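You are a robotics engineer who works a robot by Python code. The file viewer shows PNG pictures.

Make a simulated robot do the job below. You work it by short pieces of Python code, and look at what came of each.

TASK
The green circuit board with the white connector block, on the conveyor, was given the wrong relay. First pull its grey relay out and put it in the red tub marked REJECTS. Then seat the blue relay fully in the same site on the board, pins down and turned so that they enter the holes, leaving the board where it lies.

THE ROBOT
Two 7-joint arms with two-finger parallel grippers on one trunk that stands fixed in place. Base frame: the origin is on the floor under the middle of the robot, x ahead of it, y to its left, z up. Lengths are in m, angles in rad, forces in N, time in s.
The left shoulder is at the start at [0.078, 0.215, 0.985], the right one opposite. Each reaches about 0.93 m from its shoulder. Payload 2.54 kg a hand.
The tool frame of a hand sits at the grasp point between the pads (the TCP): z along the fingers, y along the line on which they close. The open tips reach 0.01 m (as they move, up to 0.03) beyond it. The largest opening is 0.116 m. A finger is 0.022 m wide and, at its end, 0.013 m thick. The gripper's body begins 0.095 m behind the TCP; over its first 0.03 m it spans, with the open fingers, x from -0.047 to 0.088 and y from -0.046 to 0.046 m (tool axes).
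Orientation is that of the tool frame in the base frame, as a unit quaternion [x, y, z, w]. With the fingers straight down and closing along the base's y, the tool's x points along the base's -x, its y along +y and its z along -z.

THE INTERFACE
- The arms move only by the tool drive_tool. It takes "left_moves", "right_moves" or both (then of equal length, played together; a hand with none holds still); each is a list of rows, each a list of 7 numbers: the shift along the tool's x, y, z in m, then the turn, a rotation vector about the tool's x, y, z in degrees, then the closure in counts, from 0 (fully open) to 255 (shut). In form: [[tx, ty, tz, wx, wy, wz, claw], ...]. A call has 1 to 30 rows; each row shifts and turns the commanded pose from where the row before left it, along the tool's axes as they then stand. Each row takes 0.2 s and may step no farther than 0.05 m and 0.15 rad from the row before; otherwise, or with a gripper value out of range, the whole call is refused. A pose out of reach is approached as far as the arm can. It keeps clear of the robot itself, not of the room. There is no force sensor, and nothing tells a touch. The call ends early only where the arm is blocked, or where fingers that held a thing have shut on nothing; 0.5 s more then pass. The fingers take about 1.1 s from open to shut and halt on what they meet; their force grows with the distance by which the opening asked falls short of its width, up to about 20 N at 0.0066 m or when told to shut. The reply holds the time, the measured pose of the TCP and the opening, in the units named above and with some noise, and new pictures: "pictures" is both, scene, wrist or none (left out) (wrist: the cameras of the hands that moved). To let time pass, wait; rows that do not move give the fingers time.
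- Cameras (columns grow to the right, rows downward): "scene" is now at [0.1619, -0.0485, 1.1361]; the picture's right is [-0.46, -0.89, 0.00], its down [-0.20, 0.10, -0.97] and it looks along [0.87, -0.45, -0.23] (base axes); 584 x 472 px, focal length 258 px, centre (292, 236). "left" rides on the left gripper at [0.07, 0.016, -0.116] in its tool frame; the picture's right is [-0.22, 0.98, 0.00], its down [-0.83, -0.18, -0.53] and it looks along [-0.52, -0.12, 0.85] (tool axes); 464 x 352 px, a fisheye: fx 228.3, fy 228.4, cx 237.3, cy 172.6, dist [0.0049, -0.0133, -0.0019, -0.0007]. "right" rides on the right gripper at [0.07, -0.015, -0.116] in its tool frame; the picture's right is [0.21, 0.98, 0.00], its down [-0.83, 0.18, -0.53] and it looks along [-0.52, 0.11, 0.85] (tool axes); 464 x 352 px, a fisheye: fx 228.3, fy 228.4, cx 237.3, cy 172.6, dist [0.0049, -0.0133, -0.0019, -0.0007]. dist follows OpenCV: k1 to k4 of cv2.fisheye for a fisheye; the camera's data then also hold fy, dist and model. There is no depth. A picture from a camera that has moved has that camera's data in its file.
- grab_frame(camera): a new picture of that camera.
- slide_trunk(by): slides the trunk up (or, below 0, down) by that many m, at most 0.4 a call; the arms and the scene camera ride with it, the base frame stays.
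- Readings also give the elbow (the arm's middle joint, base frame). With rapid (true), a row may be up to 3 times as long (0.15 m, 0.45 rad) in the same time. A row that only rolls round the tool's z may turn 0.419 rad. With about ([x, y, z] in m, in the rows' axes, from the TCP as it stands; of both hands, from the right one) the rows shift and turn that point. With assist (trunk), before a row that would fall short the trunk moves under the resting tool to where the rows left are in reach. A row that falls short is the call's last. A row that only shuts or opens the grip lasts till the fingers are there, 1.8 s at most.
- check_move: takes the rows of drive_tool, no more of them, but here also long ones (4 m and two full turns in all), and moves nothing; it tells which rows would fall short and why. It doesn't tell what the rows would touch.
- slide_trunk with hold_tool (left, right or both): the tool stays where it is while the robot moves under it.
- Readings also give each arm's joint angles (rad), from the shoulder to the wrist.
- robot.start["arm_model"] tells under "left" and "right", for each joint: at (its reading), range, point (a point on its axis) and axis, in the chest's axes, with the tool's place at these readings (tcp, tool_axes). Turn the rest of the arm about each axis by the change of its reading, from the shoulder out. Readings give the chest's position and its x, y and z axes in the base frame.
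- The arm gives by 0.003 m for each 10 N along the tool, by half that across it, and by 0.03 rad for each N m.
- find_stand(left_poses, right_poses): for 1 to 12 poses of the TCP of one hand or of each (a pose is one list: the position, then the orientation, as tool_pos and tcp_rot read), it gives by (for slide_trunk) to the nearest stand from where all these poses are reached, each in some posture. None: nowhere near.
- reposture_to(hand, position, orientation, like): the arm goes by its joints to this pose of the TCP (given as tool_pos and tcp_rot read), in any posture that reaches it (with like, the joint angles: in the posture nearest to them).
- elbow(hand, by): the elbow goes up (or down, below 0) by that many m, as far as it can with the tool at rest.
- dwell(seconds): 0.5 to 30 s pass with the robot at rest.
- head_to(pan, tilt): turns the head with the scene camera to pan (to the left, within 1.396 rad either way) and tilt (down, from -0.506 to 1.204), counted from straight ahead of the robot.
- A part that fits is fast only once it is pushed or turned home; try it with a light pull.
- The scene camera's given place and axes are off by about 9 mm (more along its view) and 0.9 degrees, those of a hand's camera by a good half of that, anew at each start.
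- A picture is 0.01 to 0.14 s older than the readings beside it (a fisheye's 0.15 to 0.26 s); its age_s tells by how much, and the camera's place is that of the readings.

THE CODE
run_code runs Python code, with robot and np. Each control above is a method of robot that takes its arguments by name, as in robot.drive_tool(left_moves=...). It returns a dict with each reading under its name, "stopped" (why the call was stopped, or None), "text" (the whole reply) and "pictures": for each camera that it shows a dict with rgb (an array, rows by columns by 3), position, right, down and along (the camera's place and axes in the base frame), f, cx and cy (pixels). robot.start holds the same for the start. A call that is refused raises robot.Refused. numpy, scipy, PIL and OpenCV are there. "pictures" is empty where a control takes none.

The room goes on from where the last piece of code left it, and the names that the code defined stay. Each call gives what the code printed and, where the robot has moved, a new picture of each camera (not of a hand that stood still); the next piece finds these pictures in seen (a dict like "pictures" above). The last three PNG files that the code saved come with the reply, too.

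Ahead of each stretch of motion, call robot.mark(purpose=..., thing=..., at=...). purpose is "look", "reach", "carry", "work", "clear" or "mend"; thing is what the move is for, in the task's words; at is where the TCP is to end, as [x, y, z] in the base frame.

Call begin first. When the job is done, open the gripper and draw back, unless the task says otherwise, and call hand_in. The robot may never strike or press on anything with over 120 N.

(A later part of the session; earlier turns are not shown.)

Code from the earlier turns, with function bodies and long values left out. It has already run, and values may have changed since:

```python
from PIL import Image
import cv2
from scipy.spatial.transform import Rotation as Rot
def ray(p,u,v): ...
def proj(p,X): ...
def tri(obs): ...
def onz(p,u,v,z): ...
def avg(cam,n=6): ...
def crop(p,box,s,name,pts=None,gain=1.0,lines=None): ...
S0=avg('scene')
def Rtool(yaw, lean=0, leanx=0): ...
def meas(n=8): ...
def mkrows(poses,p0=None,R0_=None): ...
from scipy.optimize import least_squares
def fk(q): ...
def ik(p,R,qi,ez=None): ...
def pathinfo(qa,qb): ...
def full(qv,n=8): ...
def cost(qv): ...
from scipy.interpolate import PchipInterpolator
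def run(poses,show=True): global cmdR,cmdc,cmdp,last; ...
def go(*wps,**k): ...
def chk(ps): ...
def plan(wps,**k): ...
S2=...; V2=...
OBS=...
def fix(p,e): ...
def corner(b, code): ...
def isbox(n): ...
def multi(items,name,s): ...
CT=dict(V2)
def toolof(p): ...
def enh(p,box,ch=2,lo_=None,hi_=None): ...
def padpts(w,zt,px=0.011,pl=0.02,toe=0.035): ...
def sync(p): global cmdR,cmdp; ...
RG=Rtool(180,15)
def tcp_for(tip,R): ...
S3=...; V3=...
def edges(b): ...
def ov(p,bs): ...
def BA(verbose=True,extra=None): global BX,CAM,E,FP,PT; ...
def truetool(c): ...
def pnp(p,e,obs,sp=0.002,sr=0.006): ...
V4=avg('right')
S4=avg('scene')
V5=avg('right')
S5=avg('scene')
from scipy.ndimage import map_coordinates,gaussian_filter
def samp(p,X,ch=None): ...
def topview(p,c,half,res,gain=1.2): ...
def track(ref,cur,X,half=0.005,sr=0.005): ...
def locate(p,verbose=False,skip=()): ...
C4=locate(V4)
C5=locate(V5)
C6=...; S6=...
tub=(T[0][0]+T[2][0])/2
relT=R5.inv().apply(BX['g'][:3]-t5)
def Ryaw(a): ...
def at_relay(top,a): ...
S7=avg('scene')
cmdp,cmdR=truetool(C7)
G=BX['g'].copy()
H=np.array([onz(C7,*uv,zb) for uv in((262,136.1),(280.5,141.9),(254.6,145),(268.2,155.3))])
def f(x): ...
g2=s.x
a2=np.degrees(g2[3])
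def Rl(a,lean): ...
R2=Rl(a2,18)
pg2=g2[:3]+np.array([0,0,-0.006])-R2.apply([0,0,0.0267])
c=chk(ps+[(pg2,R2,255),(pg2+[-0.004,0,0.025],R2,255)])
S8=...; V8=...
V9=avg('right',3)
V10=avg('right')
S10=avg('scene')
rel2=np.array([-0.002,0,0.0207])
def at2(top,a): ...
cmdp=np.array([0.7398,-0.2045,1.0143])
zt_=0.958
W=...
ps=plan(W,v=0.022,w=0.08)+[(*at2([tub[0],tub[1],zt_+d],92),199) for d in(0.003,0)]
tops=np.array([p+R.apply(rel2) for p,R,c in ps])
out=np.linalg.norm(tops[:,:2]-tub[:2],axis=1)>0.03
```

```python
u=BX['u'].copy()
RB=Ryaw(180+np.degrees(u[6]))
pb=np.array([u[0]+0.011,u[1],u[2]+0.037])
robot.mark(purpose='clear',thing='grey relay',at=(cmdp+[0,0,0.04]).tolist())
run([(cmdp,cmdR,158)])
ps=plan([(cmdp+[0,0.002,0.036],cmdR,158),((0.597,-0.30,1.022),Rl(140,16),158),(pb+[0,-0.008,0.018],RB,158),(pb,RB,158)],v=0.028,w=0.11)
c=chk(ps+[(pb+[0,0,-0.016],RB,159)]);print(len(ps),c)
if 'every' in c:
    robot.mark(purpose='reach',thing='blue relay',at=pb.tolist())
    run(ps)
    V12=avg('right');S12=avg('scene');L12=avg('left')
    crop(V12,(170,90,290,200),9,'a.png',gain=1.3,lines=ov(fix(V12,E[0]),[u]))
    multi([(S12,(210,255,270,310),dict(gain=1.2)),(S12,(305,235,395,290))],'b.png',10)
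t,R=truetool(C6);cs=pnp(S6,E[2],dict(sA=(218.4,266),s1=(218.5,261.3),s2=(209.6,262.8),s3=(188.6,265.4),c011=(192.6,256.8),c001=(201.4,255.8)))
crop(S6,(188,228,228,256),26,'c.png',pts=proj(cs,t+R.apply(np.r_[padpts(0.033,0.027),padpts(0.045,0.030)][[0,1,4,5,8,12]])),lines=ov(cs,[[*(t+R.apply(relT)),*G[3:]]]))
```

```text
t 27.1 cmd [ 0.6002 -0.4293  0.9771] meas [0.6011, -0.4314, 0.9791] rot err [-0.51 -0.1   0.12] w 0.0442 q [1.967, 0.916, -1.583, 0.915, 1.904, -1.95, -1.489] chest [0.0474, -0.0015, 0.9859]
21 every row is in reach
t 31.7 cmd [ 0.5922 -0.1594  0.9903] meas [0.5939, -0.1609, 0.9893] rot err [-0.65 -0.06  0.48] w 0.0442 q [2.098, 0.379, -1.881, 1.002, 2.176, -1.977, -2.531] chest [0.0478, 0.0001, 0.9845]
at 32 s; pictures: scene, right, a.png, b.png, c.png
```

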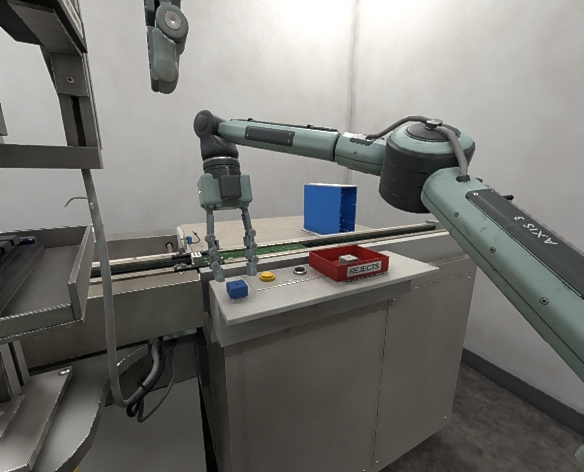

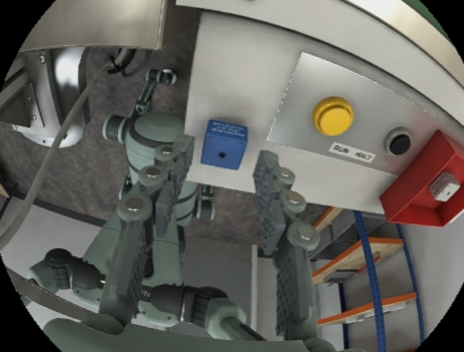

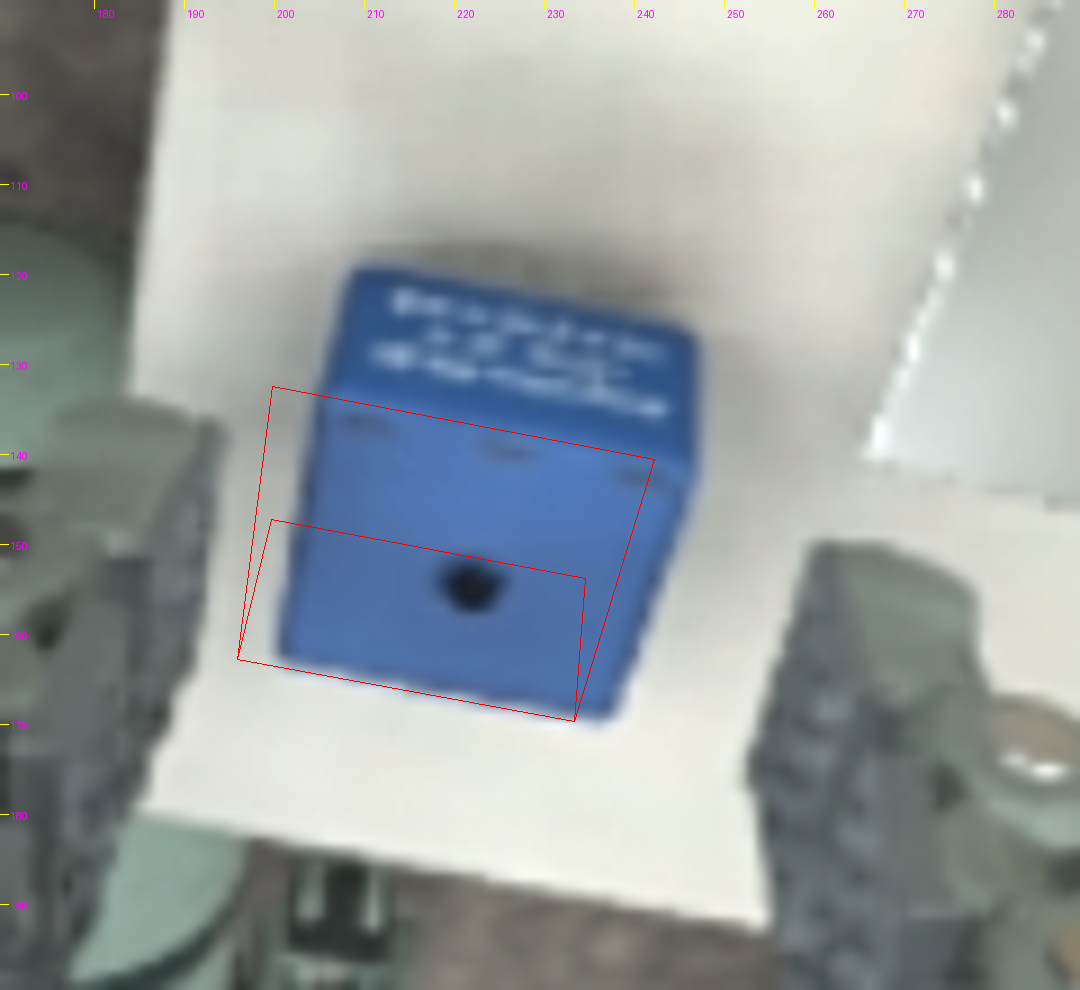

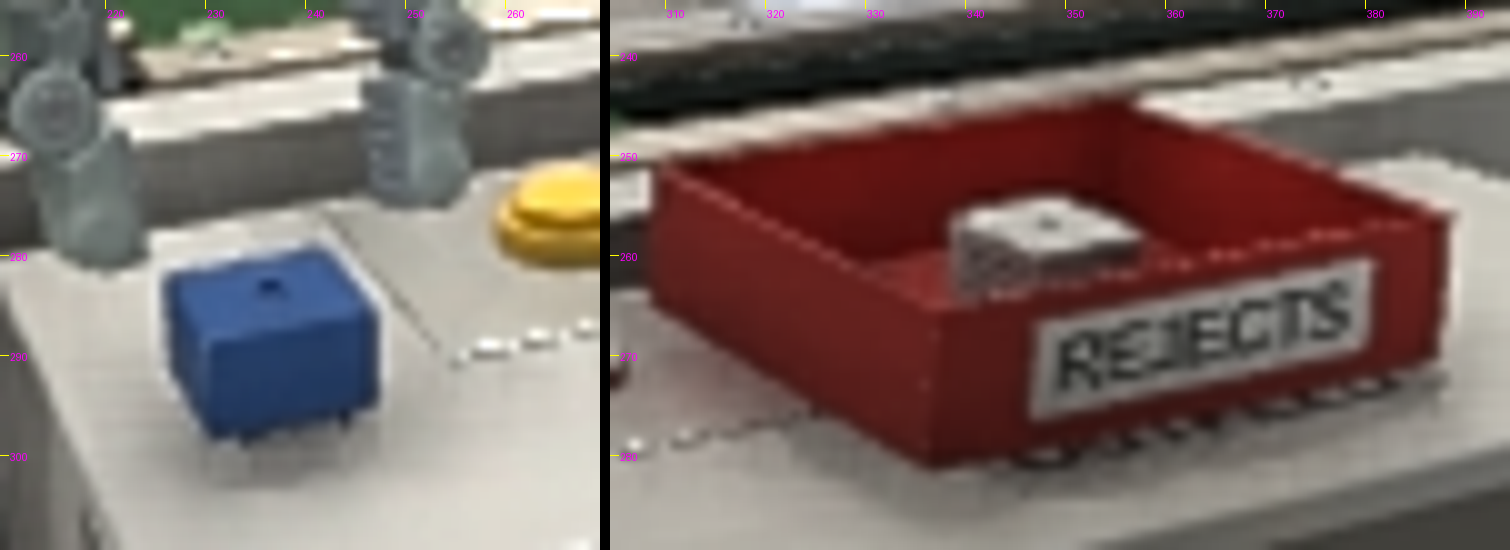

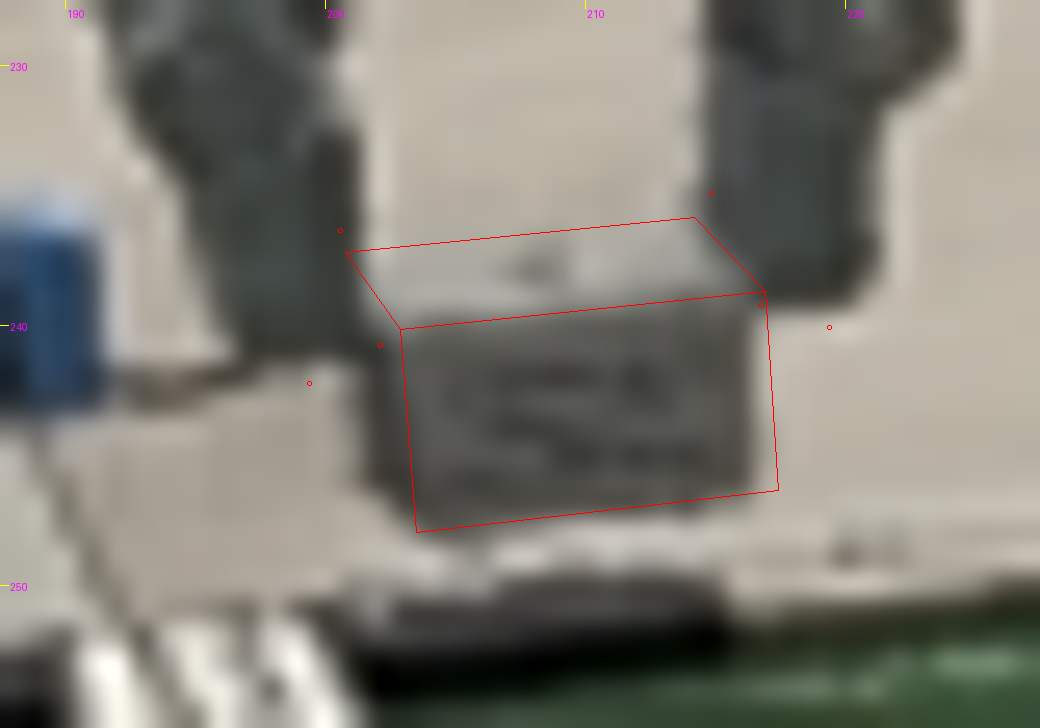

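```python
ct=fix(CT,E[0]);Rlev=RG.inv()   # relay axes in the tool frame when level
def relay_pts(x,codes,dims=(0.031,0.0308,0.0184)):
    # x: top centre rel. TCP in level axes, and rotation
    b=[0,0,0,*dims,0];return Rlev.apply(x[:3]+Rot.from_rotvec(x[3:6]).apply([corner(b,k) if k!='dot' else [0,0,0.0002] for k in codes]))
def blue(rgb):
    f=rgb.astype(float);return f[...,2]-0.5*(f[...,0]+f[...,1])
def edgefit(img,x0,eds,dot=None,srot=(0.01,0.01,0.05),prior=None,n_it=3):
    x=np.array(x0,float)
    for it in range(n_it):
        O=[]
        for a,b,I in eds:
            A,B=relay_pts(x,[a,b])
            for s in np.linspace(.18,.82,9):
                q=proj(ct,[A+(B-A)*s,A+(B-A)*(s+.01)]);d=q[1]-q[0];d/=np.linalg.norm(d);n=np.array([-d[1],d[0]])
                ts=np.arange(-3,3.01,.1);pr=np.mean([map_coordinates(I,[q[0,1]+ts*n[1]+k*d[1],q[0,0]+ts*n[0]+k*d[0]],order=1) for k in(-1,0,1)],0)
                gr=np.abs(gaussian_filter(np.gradient(pr),5))*np.exp(-ts**2/(18 if it==0 else 8));m=gr>.6*gr.max();gr=np.abs(gaussian_filter(np.gradient(pr),5))
                O.append((a,b,s,q[0]+n*np.sum(ts[m]*gr[m])/gr[m].sum(),n))
        ca=[o[0] for o in O];cb=[o[1] for o in O];ss=np.array([o[2] for o in O])[:,None];Q=np.array([o[3] for o in O]);N=np.array([o[4] for o in O])
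        def f(y):
            r=list(np.sum((proj(ct,relay_pts(y,ca)*(1-ss)+relay_pts(y,cb)*ss)-Q)*N,1)/.5)+list(y[3:]/np.array(srot))
            if dot is not None:r+=list((proj(ct,relay_pts(y,['dot']))[0]-dot)/.3)
            if prior is not None:r+=prior(y)
            return np.array(r)
        s=least_squares(f,x,x_scale=.001,loss='soft_l1');x=s.x
    return x,np.sqrt(np.mean(s.fun**2))*.5
def dotpos(p,uv):
    g=p['rgb'][...,2].astype(float);u0,v0=np.round(uv).astype(int);w=g[v0-6:v0+7,u0-7:u0+8];k=np.clip((np.median(w)-w)/(np.median(w)-w.min()),.25,.75)-.25
    vv,uu=np.mgrid[v0-6:v0+7,u0-7:u0+8];return np.array([(k*uu).sum(),(k*vv).sum()])/k.sum()
TOP=[('001','011'),('011','111'),('111','101'),('101','001')];SIDE=[('000','010'),('000','001'),('010','011')]
def gray(p):return p['rgb'].astype(float)@[.3,.59,.11]
for nm,p,c in(('V3',V3,CAM['V3']),('V4',V4,C4)):
    t,R=truetool(c);x0=np.r_[RG.apply(R.inv().apply(G[:3]-t)),(RG*R.inv()).as_rotvec()]
    print(nm,x0,edgefit(p,x0,[(a,b,gray(p)) for a,b in TOP+SIDE[:1]],dotpos(p,proj(ct,relay_pts(x0,['dot']))[0])))
x12,e=edgefit(V12,[0.012,0.003,-0.036,0,0,0],[(a,b,gray(V12)) for a,b in TOP+SIDE],dotpos(V12,(222,154)));print('V12',x12,e)
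x12b,e=edgefit(V12,x12,[(a,b,blue(V12['rgb'])) for a,b in TOP[1:]+SIDE]+[(*TOP[0],gray(V12))],dotpos(V12,(222,154)));print('V12',x12b,e)
def rl(x):return [tuple(proj(ct,relay_pts(x,e))) for e in TOP+SIDE]
crop(V12,(190,110,260,180),13,'a.png',gain=1.3,lines=rl(x12))
cs=pnp(S12,E[2],dict(bd=(236.4,283.2),u101=(241.8,278.7),u111=(225.6,281.8),u001=(247.6,285.5),u011=(230.2,288.8),u010=(230.5,298.6),u000=(247.5,295.1)))
t,R=truetool(fix(V12,E[0]));t2=u[:3]-R.apply(Rlev.apply(x12[:3]));print(t,t2)
circ=np.array([[sx*0.0105,sy*(0.0221+0.0078+0.0058*np.cos(a)),0.0232+0.0058*np.sin(a)] for sx in(1,-1) for sy in(1,-1) for a in np.linspace(0,np.pi,5)])
pins=H-H.mean(0)
for sg in(1,-1):print(sg,proj(cs,u[:3]+sg*pins+[0,0,-0.0225]).round(1).tolist())
crop(S12,(208,258,264,306),20,'b.png',gain=1.2,pts=proj(cs,t2+R.apply(circ)),lines=ov(cs,[u]))
```

```text
V3 [ 0.0018 -0.0002 -0.035  -0.0008  0.0046 -0.0009] (array([ 0.0021, -0.0002, -0.0354, -0.0027, -0.0083, -0.009 ]), np.float64(0.6828416539694768))
V4 [ 0.0052  0.0003 -0.0258 -0.0012  0.0084  0.0088] (array([ 0.0059,  0.0004, -0.0266, -0.0044, -0.0116, -0.0034]), np.float64(0.6631961032634209))
V12 [ 0.0096  0.0022 -0.0325 -0.0072 -0.109  -0.0628] 1.7211592959896507
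V12 [ 0.0139 -0.0012 -0.0379  0.0014 -0.1449 -0.0447] 1.2323249066131423
[ 0.5954 -0.1637  0.9888] [ 0.5908 -0.1565  0.9858]
1 [[243.5, 295.8], [232.8, 299.1], [241.2, 292.7], [229.6, 294.0]]
-1 [[230.2, 294.9], [240.5, 291.8], [232.2, 298.1], [244.2, 296.8]]
at 32 s; pictures: a.png, b.png
```

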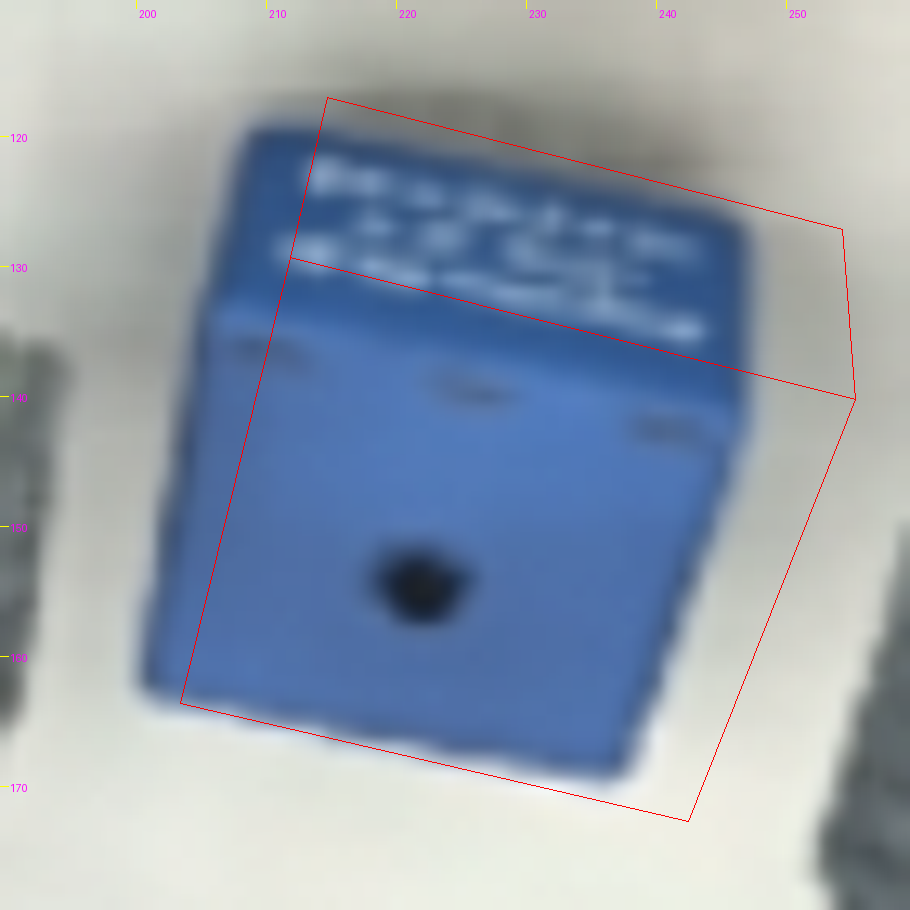

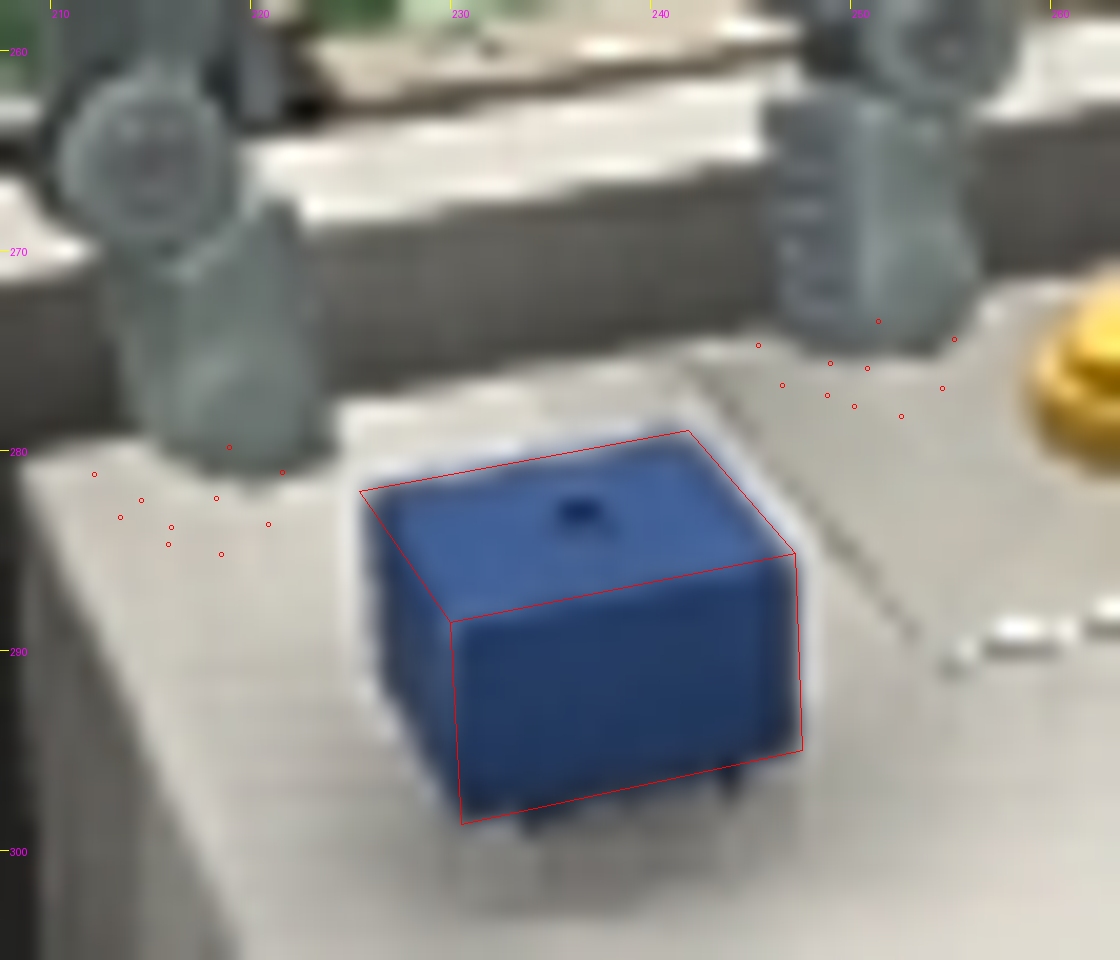

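```python
def cornerfit(ob,x0,srot=(.005,.005,.05)):
    s=least_squares(lambda y:np.r_[((proj(ct,relay_pts(y,list(ob)))-np.array(list(ob.values())))/.4).ravel(),y[3:]/np.array(srot)],x0,x_scale=.001);return s.x,np.abs(s.fun).max()*.4
xc,e=cornerfit({'001':(204.7,132.6),'011':(247.5,141),'111':(237.5,170.3),'101':(199.9,163.2),'000':(208.3,118.3),'010':(247.6,126),'dot':dotpos(V12,(222,154))},[0.012,0,-0.036,0,0,0]);print(xc,e)
print('V3 same way',cornerfit({k[1:]:v for k,v in OBS['V3'].items() if k[0]=='g' and k!='gd'}|{'dot':OBS['V3']['gd']},xc))
def beds(p):return [(a,b,gray(p)) for a,b in TOP[1:]+SIDE]+[(*TOP[0],p['rgb'][...,2].astype(float))]
x12,e=edgefit(V12,xc,beds(V12),dotpos(V12,(222,154)),srot=(.005,.005,.05));print('V12',x12,e)
crop(V12,(190,110,260,180),13,'a.png',gain=1.3,lines=rl(x12))
t2=u[:3]-R.apply(Rlev.apply(x12[:3]));print(t,t2)
crop(S12,(208,258,264,306),20,'b.png',gain=1.2,pts=proj(cs,t2+R.apply(circ)),lines=ov(cs,[u]))
def up(p):return cv2.resize(gray(p)[270:312,216:258].astype(np.float32),None,fx=8,fy=8,interpolation=cv2.INTER_CUBIC)
ref=up(S12);acc=[]
for p in(S0,S2,S3,S4,S5,S6,S7,S8,S10,S12):
    w=np.eye(2,3,dtype=np.float32);_,w=cv2.findTransformECC(ref,up(p),w,cv2.MOTION_TRANSLATION);print((w[:,2]/8).round(2),end=' ')
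    acc.append(cv2.warpAffine(up(p),w,ref.shape[::-1],flags=cv2.INTER_LINEAR|cv2.WARP_INVERSE_MAP))
o=np.vstack([np.hstack([a[170:280,80:280] for a in acc[i:i+5]]) for i in(0,5)]);m=cv2.resize(np.mean(acc,0)[170:280,80:280],None,fx=5,fy=5,interpolation=cv2.INTER_CUBIC)
Image.fromarray(np.clip((np.vstack([o,m])-30)*1.7,0,255).astype(np.uint8)).save('c.png')
```

```text
[ 0.0146 -0.0017 -0.0361 -0.0023 -0.     -0.0067] 1.5992794485701154
V3 same way (array([ 0.0015, -0.0002, -0.0344,  0.0007,  0.0012, -0.0006]), np.float64(1.511547848174871))
V12 [ 0.016  -0.0017 -0.0376 -0.0007 -0.0057 -0.0117] 0.4658432683331119
[ 0.5954 -0.1637  0.9888] [ 0.5972 -0.1602  0.9909]
[-0.04  0.11] [-0.08 -0.21] [-0.09 -0.23] [-0.07 -0.14] [-0.04 -0.15] [-0.04 -0.27] [-0.14  0.13] [-0.07  0.12] [-0.09  0.24] [-0. -0.]
at 32 s; pictures: a.png, b.png, c.png
```

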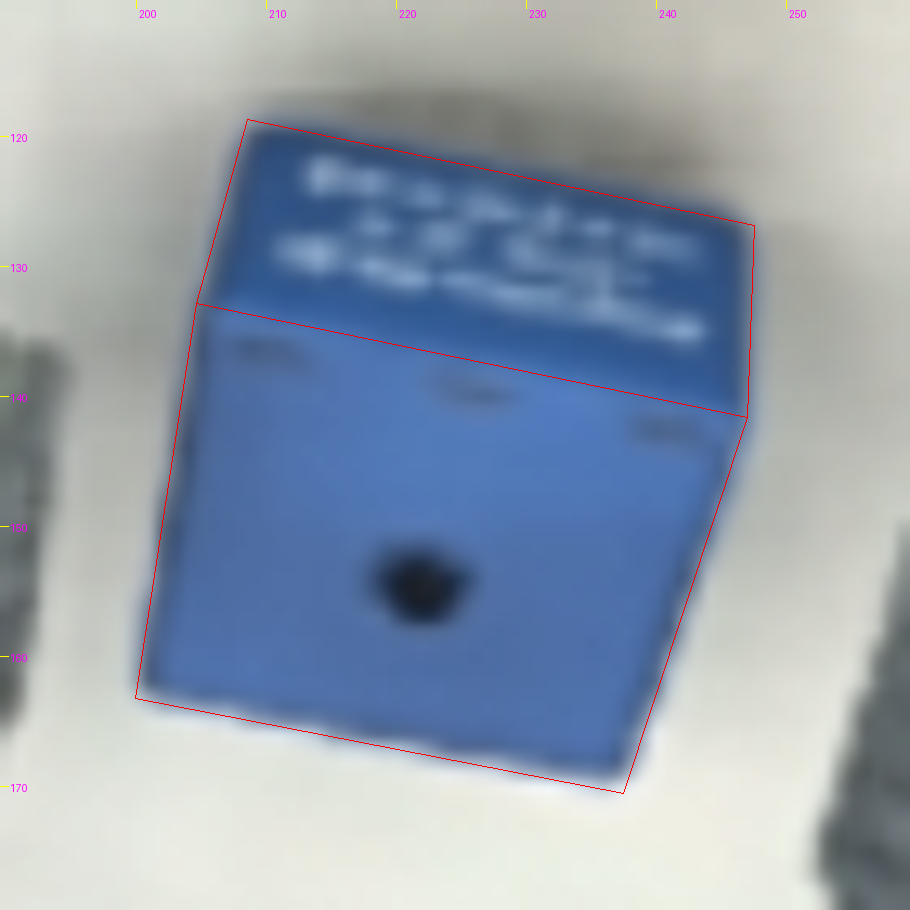

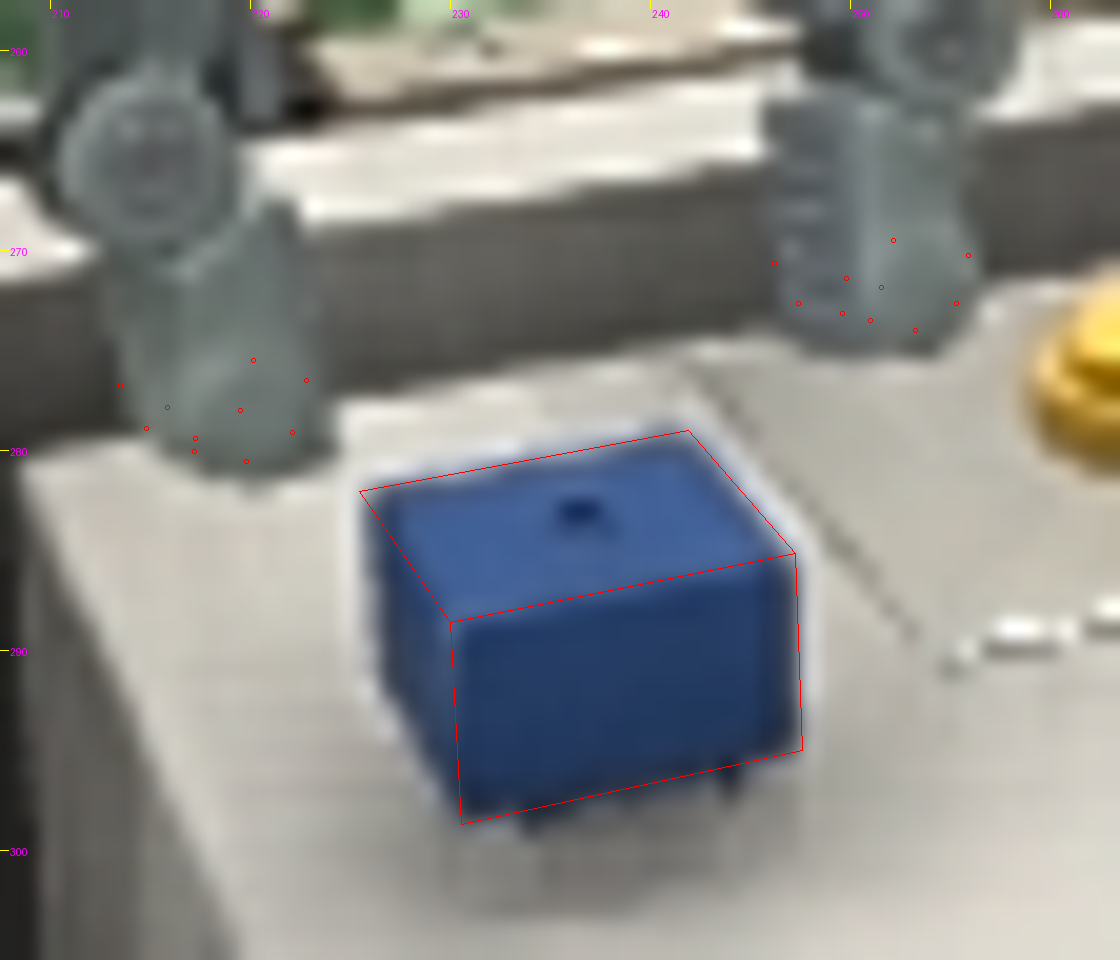

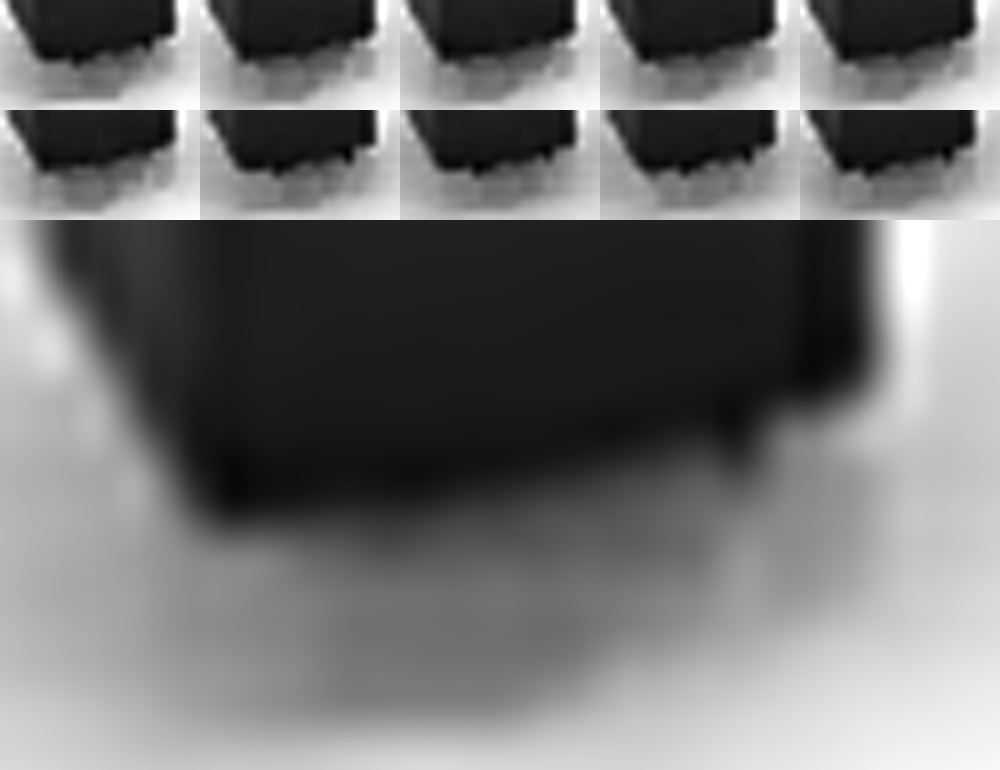

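```python
def relay_pts(x,codes,dims=(0.031,0.0308,0.0184)):
    b=[0,0,0,*dims,0];return Rlev.apply(x[:3]+Rot.from_rotvec(x[3:6]).apply([corner(b,k) if k!='dot' else [0.001,0.0001,0.0009] for k in codes]))
xc,e=cornerfit({'001':(204.7,132.6),'011':(247.5,141),'111':(237.5,170.3),'101':(199.9,163.2),'000':(208.3,118.3),'010':(247.6,126),'dot':dotpos(V12,(222,154))},xc);print(xc,e)
print('V3 same way',cornerfit({k[1:]:v for k,v in OBS['V3'].items() if k[0]=='g' and k!='gd'}|{'dot':OBS['V3']['gd']},xc))
dl=xc[:3]-np.array([0.0112,0,-0.022]);dl[2]=max(dl[2],-0.0152)
pB=cmdp+cmdR.apply(Rlev.apply(dl));RB2=Rot.from_euler('z',-0.4,degrees=True)*cmdR;print(dl,pB)
robot.mark(purpose='reach',thing='blue relay',at=pB.tolist())
go((pB,RB2,158),v=0.006)
V13=avg('right');S13=avg('scene')
x0=np.array([0.0112,0,-0.022,0,0,0]);d=dotpos(V13,proj(ct,relay_pts(x0,['dot']))[0]);d=dotpos(V13,d);print(d,proj(ct,relay_pts(x0,['dot'])))
crop(V13,(180,115,275,195),12,'a.png',gain=1.3,lines=rl(x0));crop(S13,(208,258,264,306),16,'b.png',gain=1.2)
```

```text
[ 0.0148 -0.0017 -0.0367 -0.0022 -0.0007 -0.0068] 0.2795832741877291
V3 same way (array([ 0.0017, -0.0002, -0.035 ,  0.0008,  0.0004, -0.0006]), np.float64(0.7006199824699024))
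[ 0.0036 -0.0017 -0.0147] [ 0.5885 -0.1577  0.9757]
t 32.9 cmd [ 0.5885 -0.1577  0.9757] meas [0.5896, -0.1604, 0.9742] rot err [-0.48 -0.18  0.39] w 0.0442 q [2.086, 0.414, -1.874, 1.073, 2.173, -1.939, -2.491] chest [0.0477, 0.0001, 0.9845]
[222.7672 165.3398] [[223.0497 165.433 ]]
at 33 s; pictures: scene, right, a.png, b.png
```

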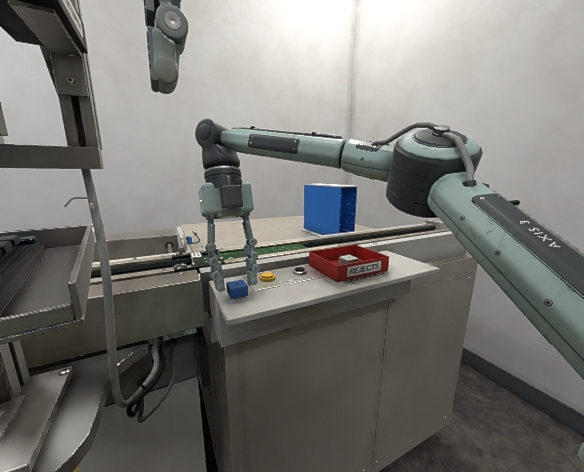

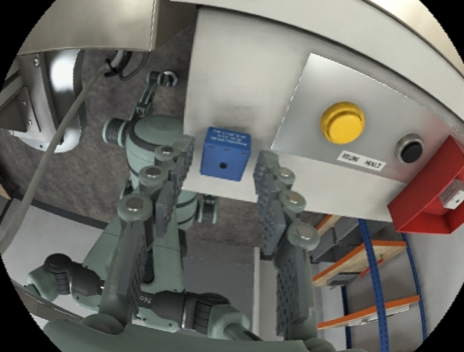

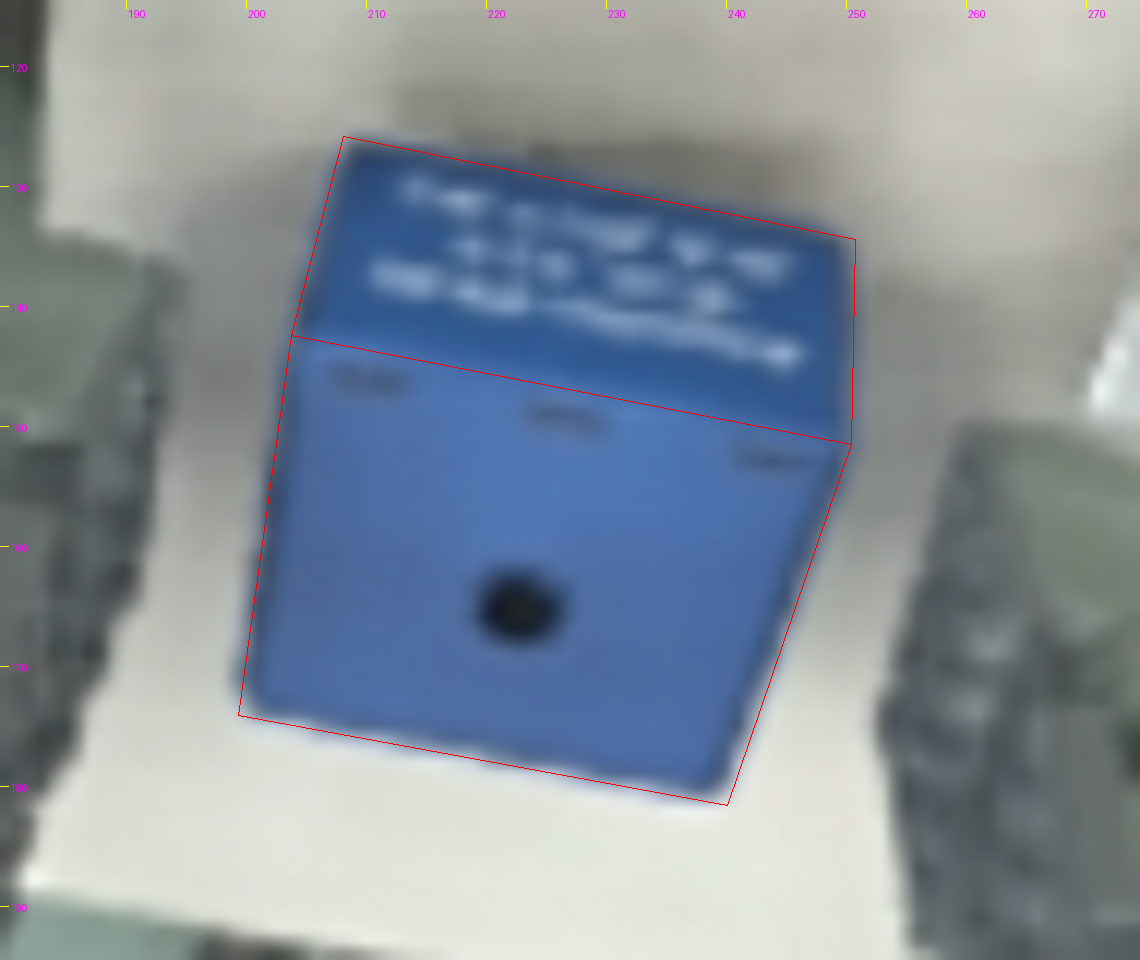

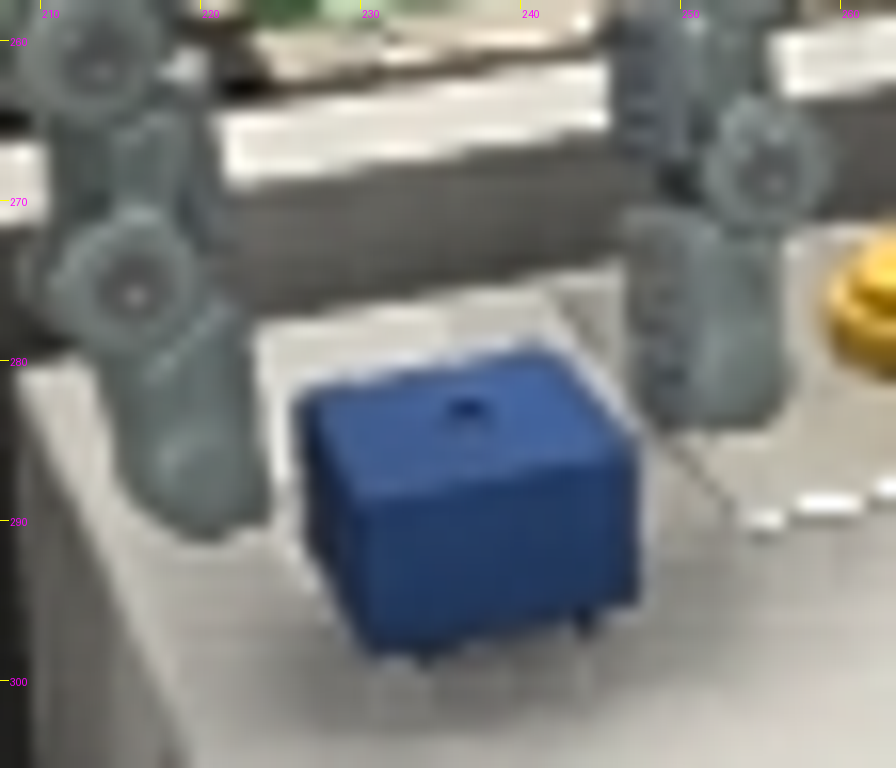

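```python
robot.mark(purpose='reach',thing='blue relay',at=pB.tolist())
run([(pB,RB2,199)])
V14=avg('right',3)
pL=pB+[0.003,0,0.022]
robot.mark(purpose='carry',thing='blue relay',at=pL.tolist())
go((pL,RB2,199),v=0.008)
V15=avg('right');S15=avg('scene')
print(dotpos(V14,(223,165)),dotpos(V15,(223,165)))
multi([(V14,(180,115,275,195),dict(gain=1.4,lines=rl(x0))),(V15,(180,115,275,195),dict(gain=1.4,lines=rl(x0)))],'a.png',8);crop(S15,(208,248,264,300),16,'b.png',gain=1.2)
```

```text
t 34.4 cmd [ 0.5885 -0.1577  0.9757] meas [0.5896, -0.1606, 0.9742] rot err [-0.48 -0.18  0.39] w 0.0307 q [2.086, 0.414, -1.874, 1.075, 2.173, -1.939, -2.491] chest [0.0477, 0.0001, 0.9845]
t 35.5 cmd [ 0.5915 -0.1577  0.9977] meas [0.5909, -0.1594, 0.9964] rot err [-0.48 -0.18  0.39] w 0.0307 q [2.11, 0.38, -1.883, 1.002, 2.189, -1.979, -2.522] chest [0.0477, 0.0002, 0.9849]
[222.9602 165.841 ] [222.8647 165.895 ]
at 36 s; pictures: scene, right, a.png, b.png
```

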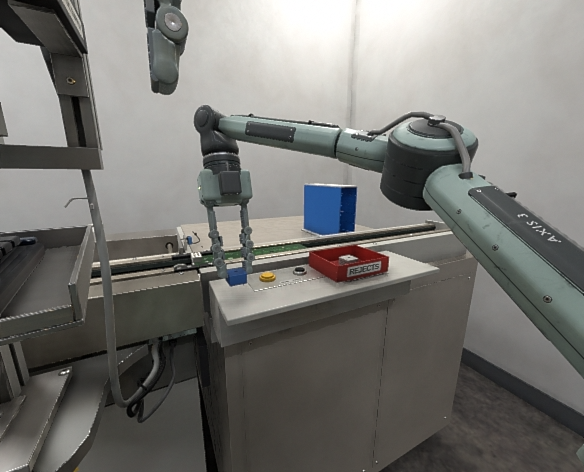

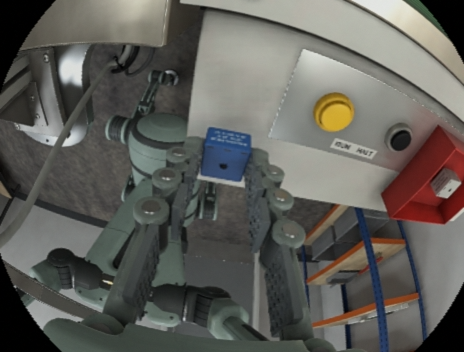

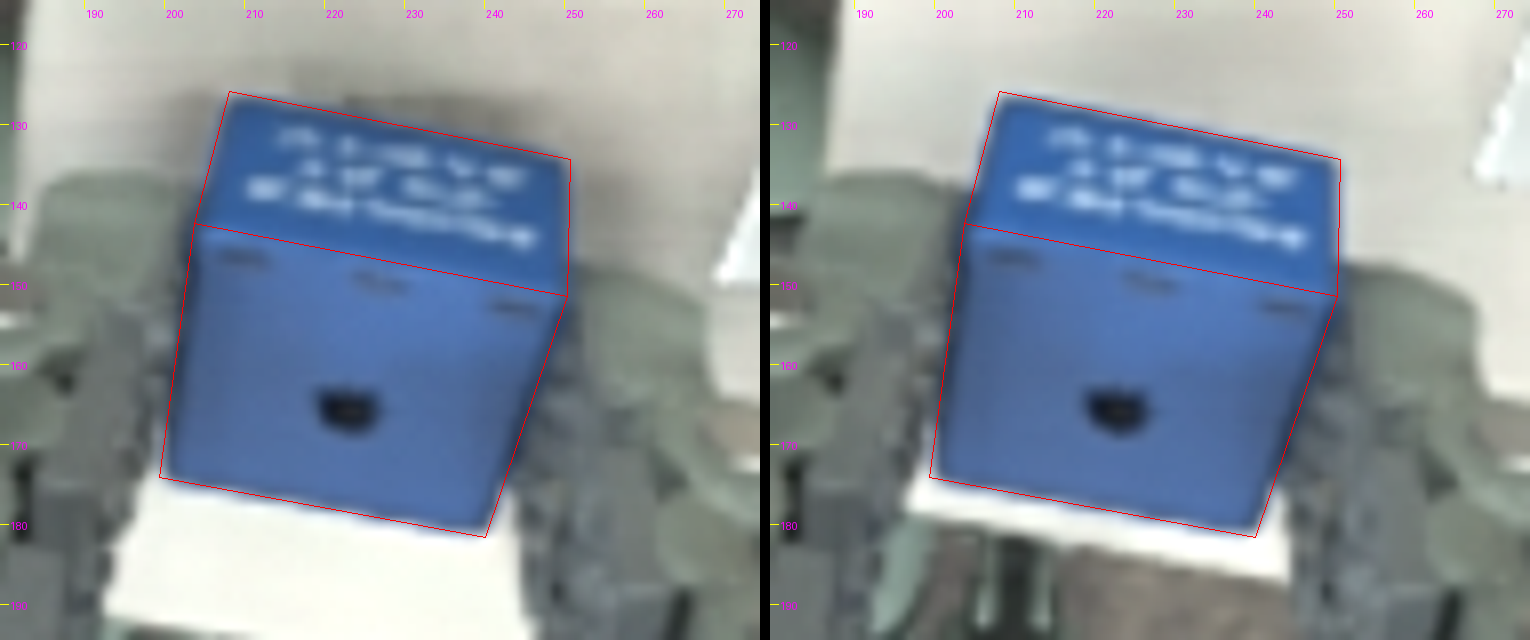

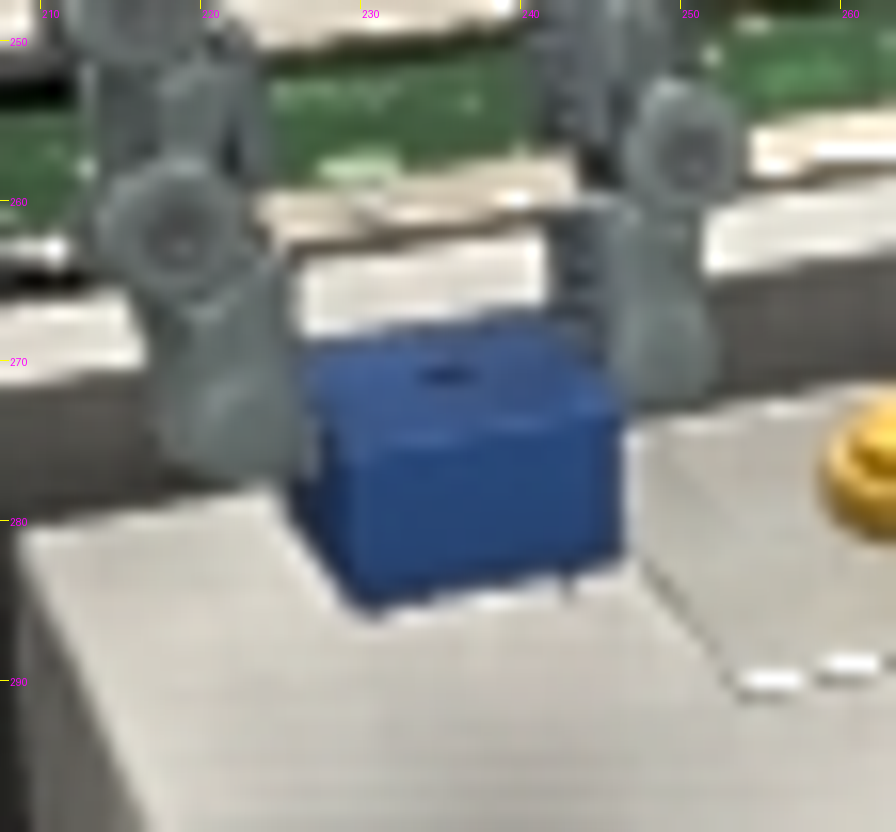

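```python
relB=np.array([0.0112,0,-0.0218])
t,R=toolof(V15);cmdp=(t+np.array(last['right_tool_pos']))/2;cmdR=Rot.concatenate([R,Rot.from_quat(last['right_tcp_rot'])]).mean();print(cmdp,np.degrees((cmdR*RB2.inv()).as_rotvec()))
def atB(top,a):return np.array(top)-Ryaw(a).apply(Rlev.apply(relB)),Ryaw(a)
top0=cmdp+cmdR.apply(Rlev.apply(relB));n=30
s=np.arange(1,n+1)/n;s=0.4*s+0.6*(3*s**2-2*s**3)
fp_=PchipInterpolator([0,.35,.72,.92,1],np.array([top0,(0.618,-0.176,0.987),(0.695,-0.170,0.990),(0.752,-0.151,0.987),(G[0],G[1]-0.0005,0.981)]))
fa=PchipInterpolator([0,.35,.72,.92,1],[180.5,110,38,5,0]);dR=(cmdR*Ryaw(180.5).inv()).as_rotvec()
ps=[]
for a in s:
    p,R=atB(fp_(a),float(fa(a)));ps.append((p,Rot.from_rotvec(dR*(1-a))*R,199))
rows=np.array(mkrows(ps));print(np.linalg.norm(rows[:,:3],axis=1).max(),np.radians(np.linalg.norm(rows[:,3:6],axis=1)).max())
c=chk(ps);print(c)
if 'every' in c and np.radians(np.linalg.norm(rows[:,3:6],axis=1)).max()<0.15:
    robot.mark(purpose='carry',thing='blue relay to its site on the board',at=ps[-1][0].tolist())
    run(ps)
    V16=avg('right');S16=avg('scene');C16=locate(V16,True,skip=('f1','f2','f3'));t,R=truetool(C16)
    print(dotpos(V16,(223,165)),t,np.degrees((R*RG.inv()).as_rotvec()),'relay-site',t+R.apply(Rlev.apply(relB))-G[:3])
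    crop(V16,(175,90,290,195),9,'a.png',gain=1.3,lines=rl(np.r_[relB,0,0,0]),pts=proj(C16,H))
```

```text
[ 0.5915 -0.1609  0.9961] [-0.4772 -0.1282  0.3862]
0.012244791330746374 0.15149741393957486
every row is in reach
at 36 s; pictures: scene
```

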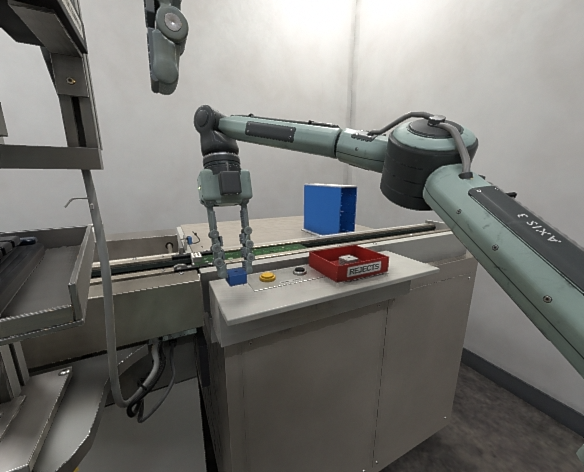

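```python
sp=np.minimum(1,np.minimum((np.arange(n)+1)/4,(n-np.arange(n))/3));s=np.clip(np.cumsum(sp)/sp.sum(),0,1)
ps=[]
for a in s:
    p,R=atB(fp_(a),float(fa(a)));ps.append((p,Rot.from_rotvec(dR*(1-a))*R,199))
rows=np.array(mkrows(ps));mx=np.radians(np.linalg.norm(rows[:,3:6],axis=1)).max()
c=chk(ps);print(c,mx)
if 'every' in c and mx<0.15:
    robot.mark(purpose='carry',thing='blue relay to its site on the board',at=ps[-1][0].tolist())
    run(ps)
    V16=avg('right');S16=avg('scene');C16=locate(V16,True,skip=('f1','f2','f3'));t,R=truetool(C16)
    print(dotpos(V16,(223,165)),t,np.degrees((R*RG.inv()).as_rotvec()),'relay-site',t+R.apply(Rlev.apply(relB))-G[:3])
    crop(V16,(175,90,290,195),9,'a.png',gain=1.3,lines=rl(np.r_[relB,0,0,0]),pts=proj(C16,H))
```

```text
every row is in reach 0.1292519028286571
t 42.0 cmd [ 0.7527 -0.1473  1.0028] meas [0.7526, -0.1454, 1.003] rot err [ 0.03  0.18 -0.23] w 0.0307 q [2.121, 0.171, -2.133, 0.656, 2.147, -1.51, 0.391] chest [0.0477, 0.0001, 0.9849]
11 res [0.03 0.01 0.04 0.13 0.13 0.09 0.12 0.65 0.38 0.01 0.07]
[223.1118 165.9005] [ 0.7523 -0.1469  1.0035] [-0.1374  0.1101 -0.4817] relay-site [-0.0004 -0.0002  0.0163]
at 42 s; pictures: scene, right, a.png
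```

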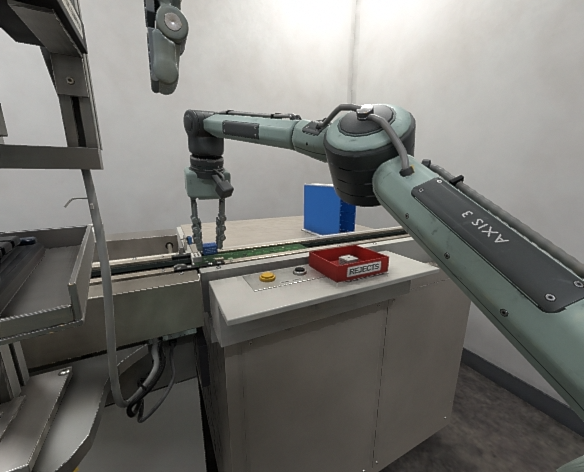

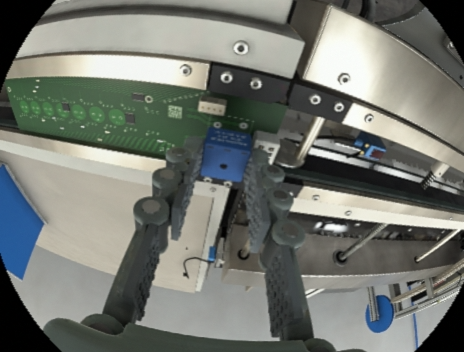

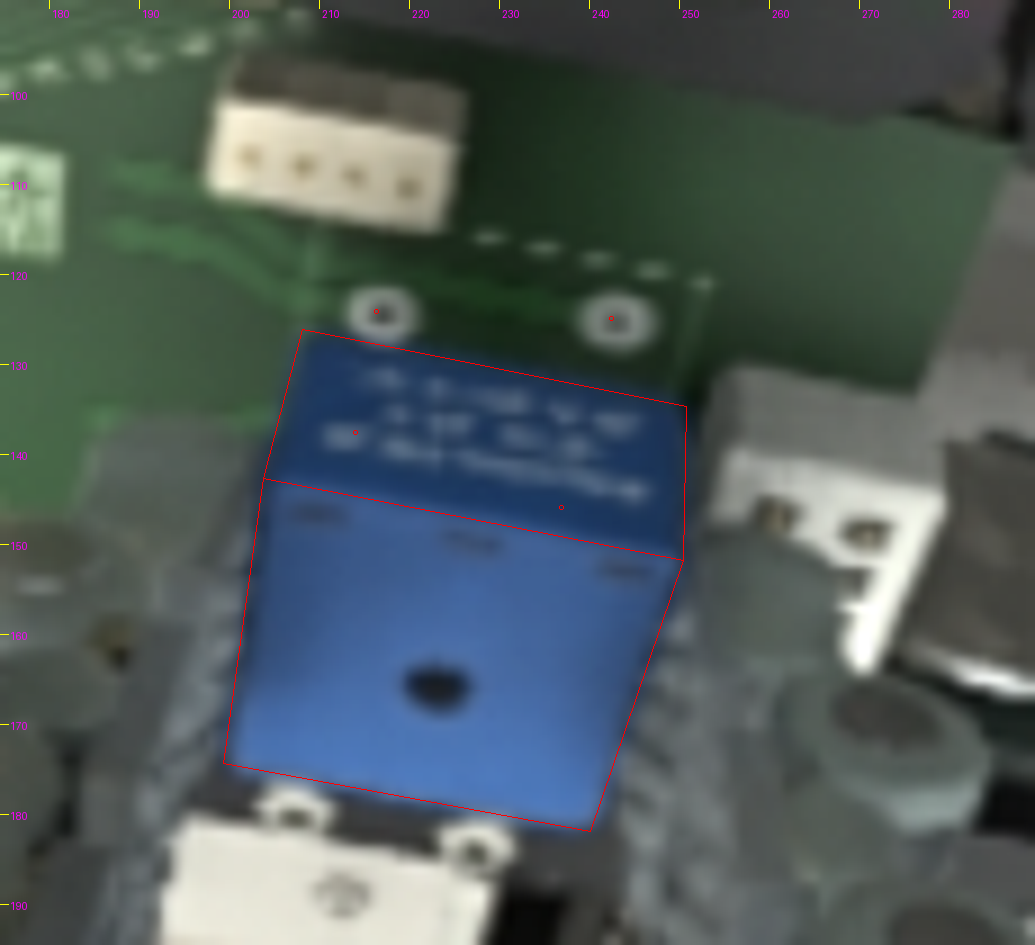

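```python
def fit_rel(p,x0,isblue):
    d=dotpos(p,proj(ct,relay_pts(x0,['dot']))[0]);d=dotpos(p,d)
    eds=beds(p) if isblue else [(a,b,gray(p)) for a,b in TOP+SIDE[:1]]
    return edgefit(p,x0,eds,d,srot=(.006,.006,.05))
for nm,p,c in(('V2',V2,CAM['V2']),('V3',V3,CAM['V3']),('V4',V4,C4),('V5',V5,C5)):
    t,R=truetool(c);x0=np.r_[RG.apply(R.inv().apply(G[:3]-t)),(RG*R.inv()).as_rotvec()];x,e=fit_rel(p,x0,False);print(nm,x0,'diff',x-x0,round(e,2))
for nm,p,x0 in(('V12',V12,xc),('V13',V13,np.r_[relB,0,0,0]),('V14',V14,np.r_[relB,0,0,0]),('V15',V15,np.r_[relB,0,0,0]),('V16',V16,np.r_[relB,0,0,0])):
    x,e=fit_rel(p,x0,True);print(nm,x,round(e,2))
def scene_cam(p):
    # align to S3 on the static rail
    f=lambda q:cv2.resize(gray(q)[259:285,165:222].astype(np.float32),None,fx=6,fy=6,interpolation=cv2.INTER_CUBIC)
    w=np.eye(2,3,dtype=np.float32);_,w=cv2.findTransformECC(f(S3),f(p),w,cv2.MOTION_TRANSLATION)
    c=dict(CAM['S3']);c['rgb']=p['rgb'];c['cx']+=w[0,2]/6;c['cy']+=w[1,2]/6;return c
t,R=truetool(C16);top=t+R.apply(Rlev.apply(relB));L16=avg('left')
multi([(S16,(188,232,226,268),dict(gain=1.3,lines=ov(scene_cam(S16),[[*top,*G[3:]],BX['c']]))),(S3,(188,232,226,268),dict(gain=1.3,lines=ov(CAM['S3'],[G,BX['c']])))],'a.png',20)
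```

```text
V2 [ 0.0192  0.0035 -0.06   -0.0006  0.2269 -0.002 ] diff [ 0.001   0.     -0.0012 -0.0004 -0.0382  0.0013] 2.24
V3 [ 0.0018 -0.0002 -0.035  -0.0008  0.0046 -0.0009] diff [ 0.0003  0.     -0.0004 -0.0002 -0.0098 -0.0074] 0.52
V4 [ 0.0052  0.0003 -0.0258 -0.0012  0.0084  0.0088] diff [ 0.0006  0.0001 -0.0007 -0.0003 -0.0159 -0.0114] 0.46
V5 [ 0.0057  0.     -0.0262  0.0014  0.0069  0.01  ] diff [ 0.0011  0.0004 -0.0014 -0.0032 -0.0179 -0.0058] 0.67
V12 [ 0.0159 -0.0017 -0.0377 -0.001  -0.0098 -0.011 ] 0.32
V13 [ 0.0109 -0.0002 -0.0219  0.0006 -0.0041 -0.0126] 0.44
V14 [ 0.0114 -0.0001 -0.0218  0.0009 -0.003  -0.012 ] 0.54
V15 [ 0.0107 -0.0002 -0.021  -0.0009  0.0051 -0.0097] 0.52
V16 [ 0.0074 -0.0002 -0.0174  0.0039 -0.0228 -0.056 ] 0.84
at 42 s; pictures: a.png
```

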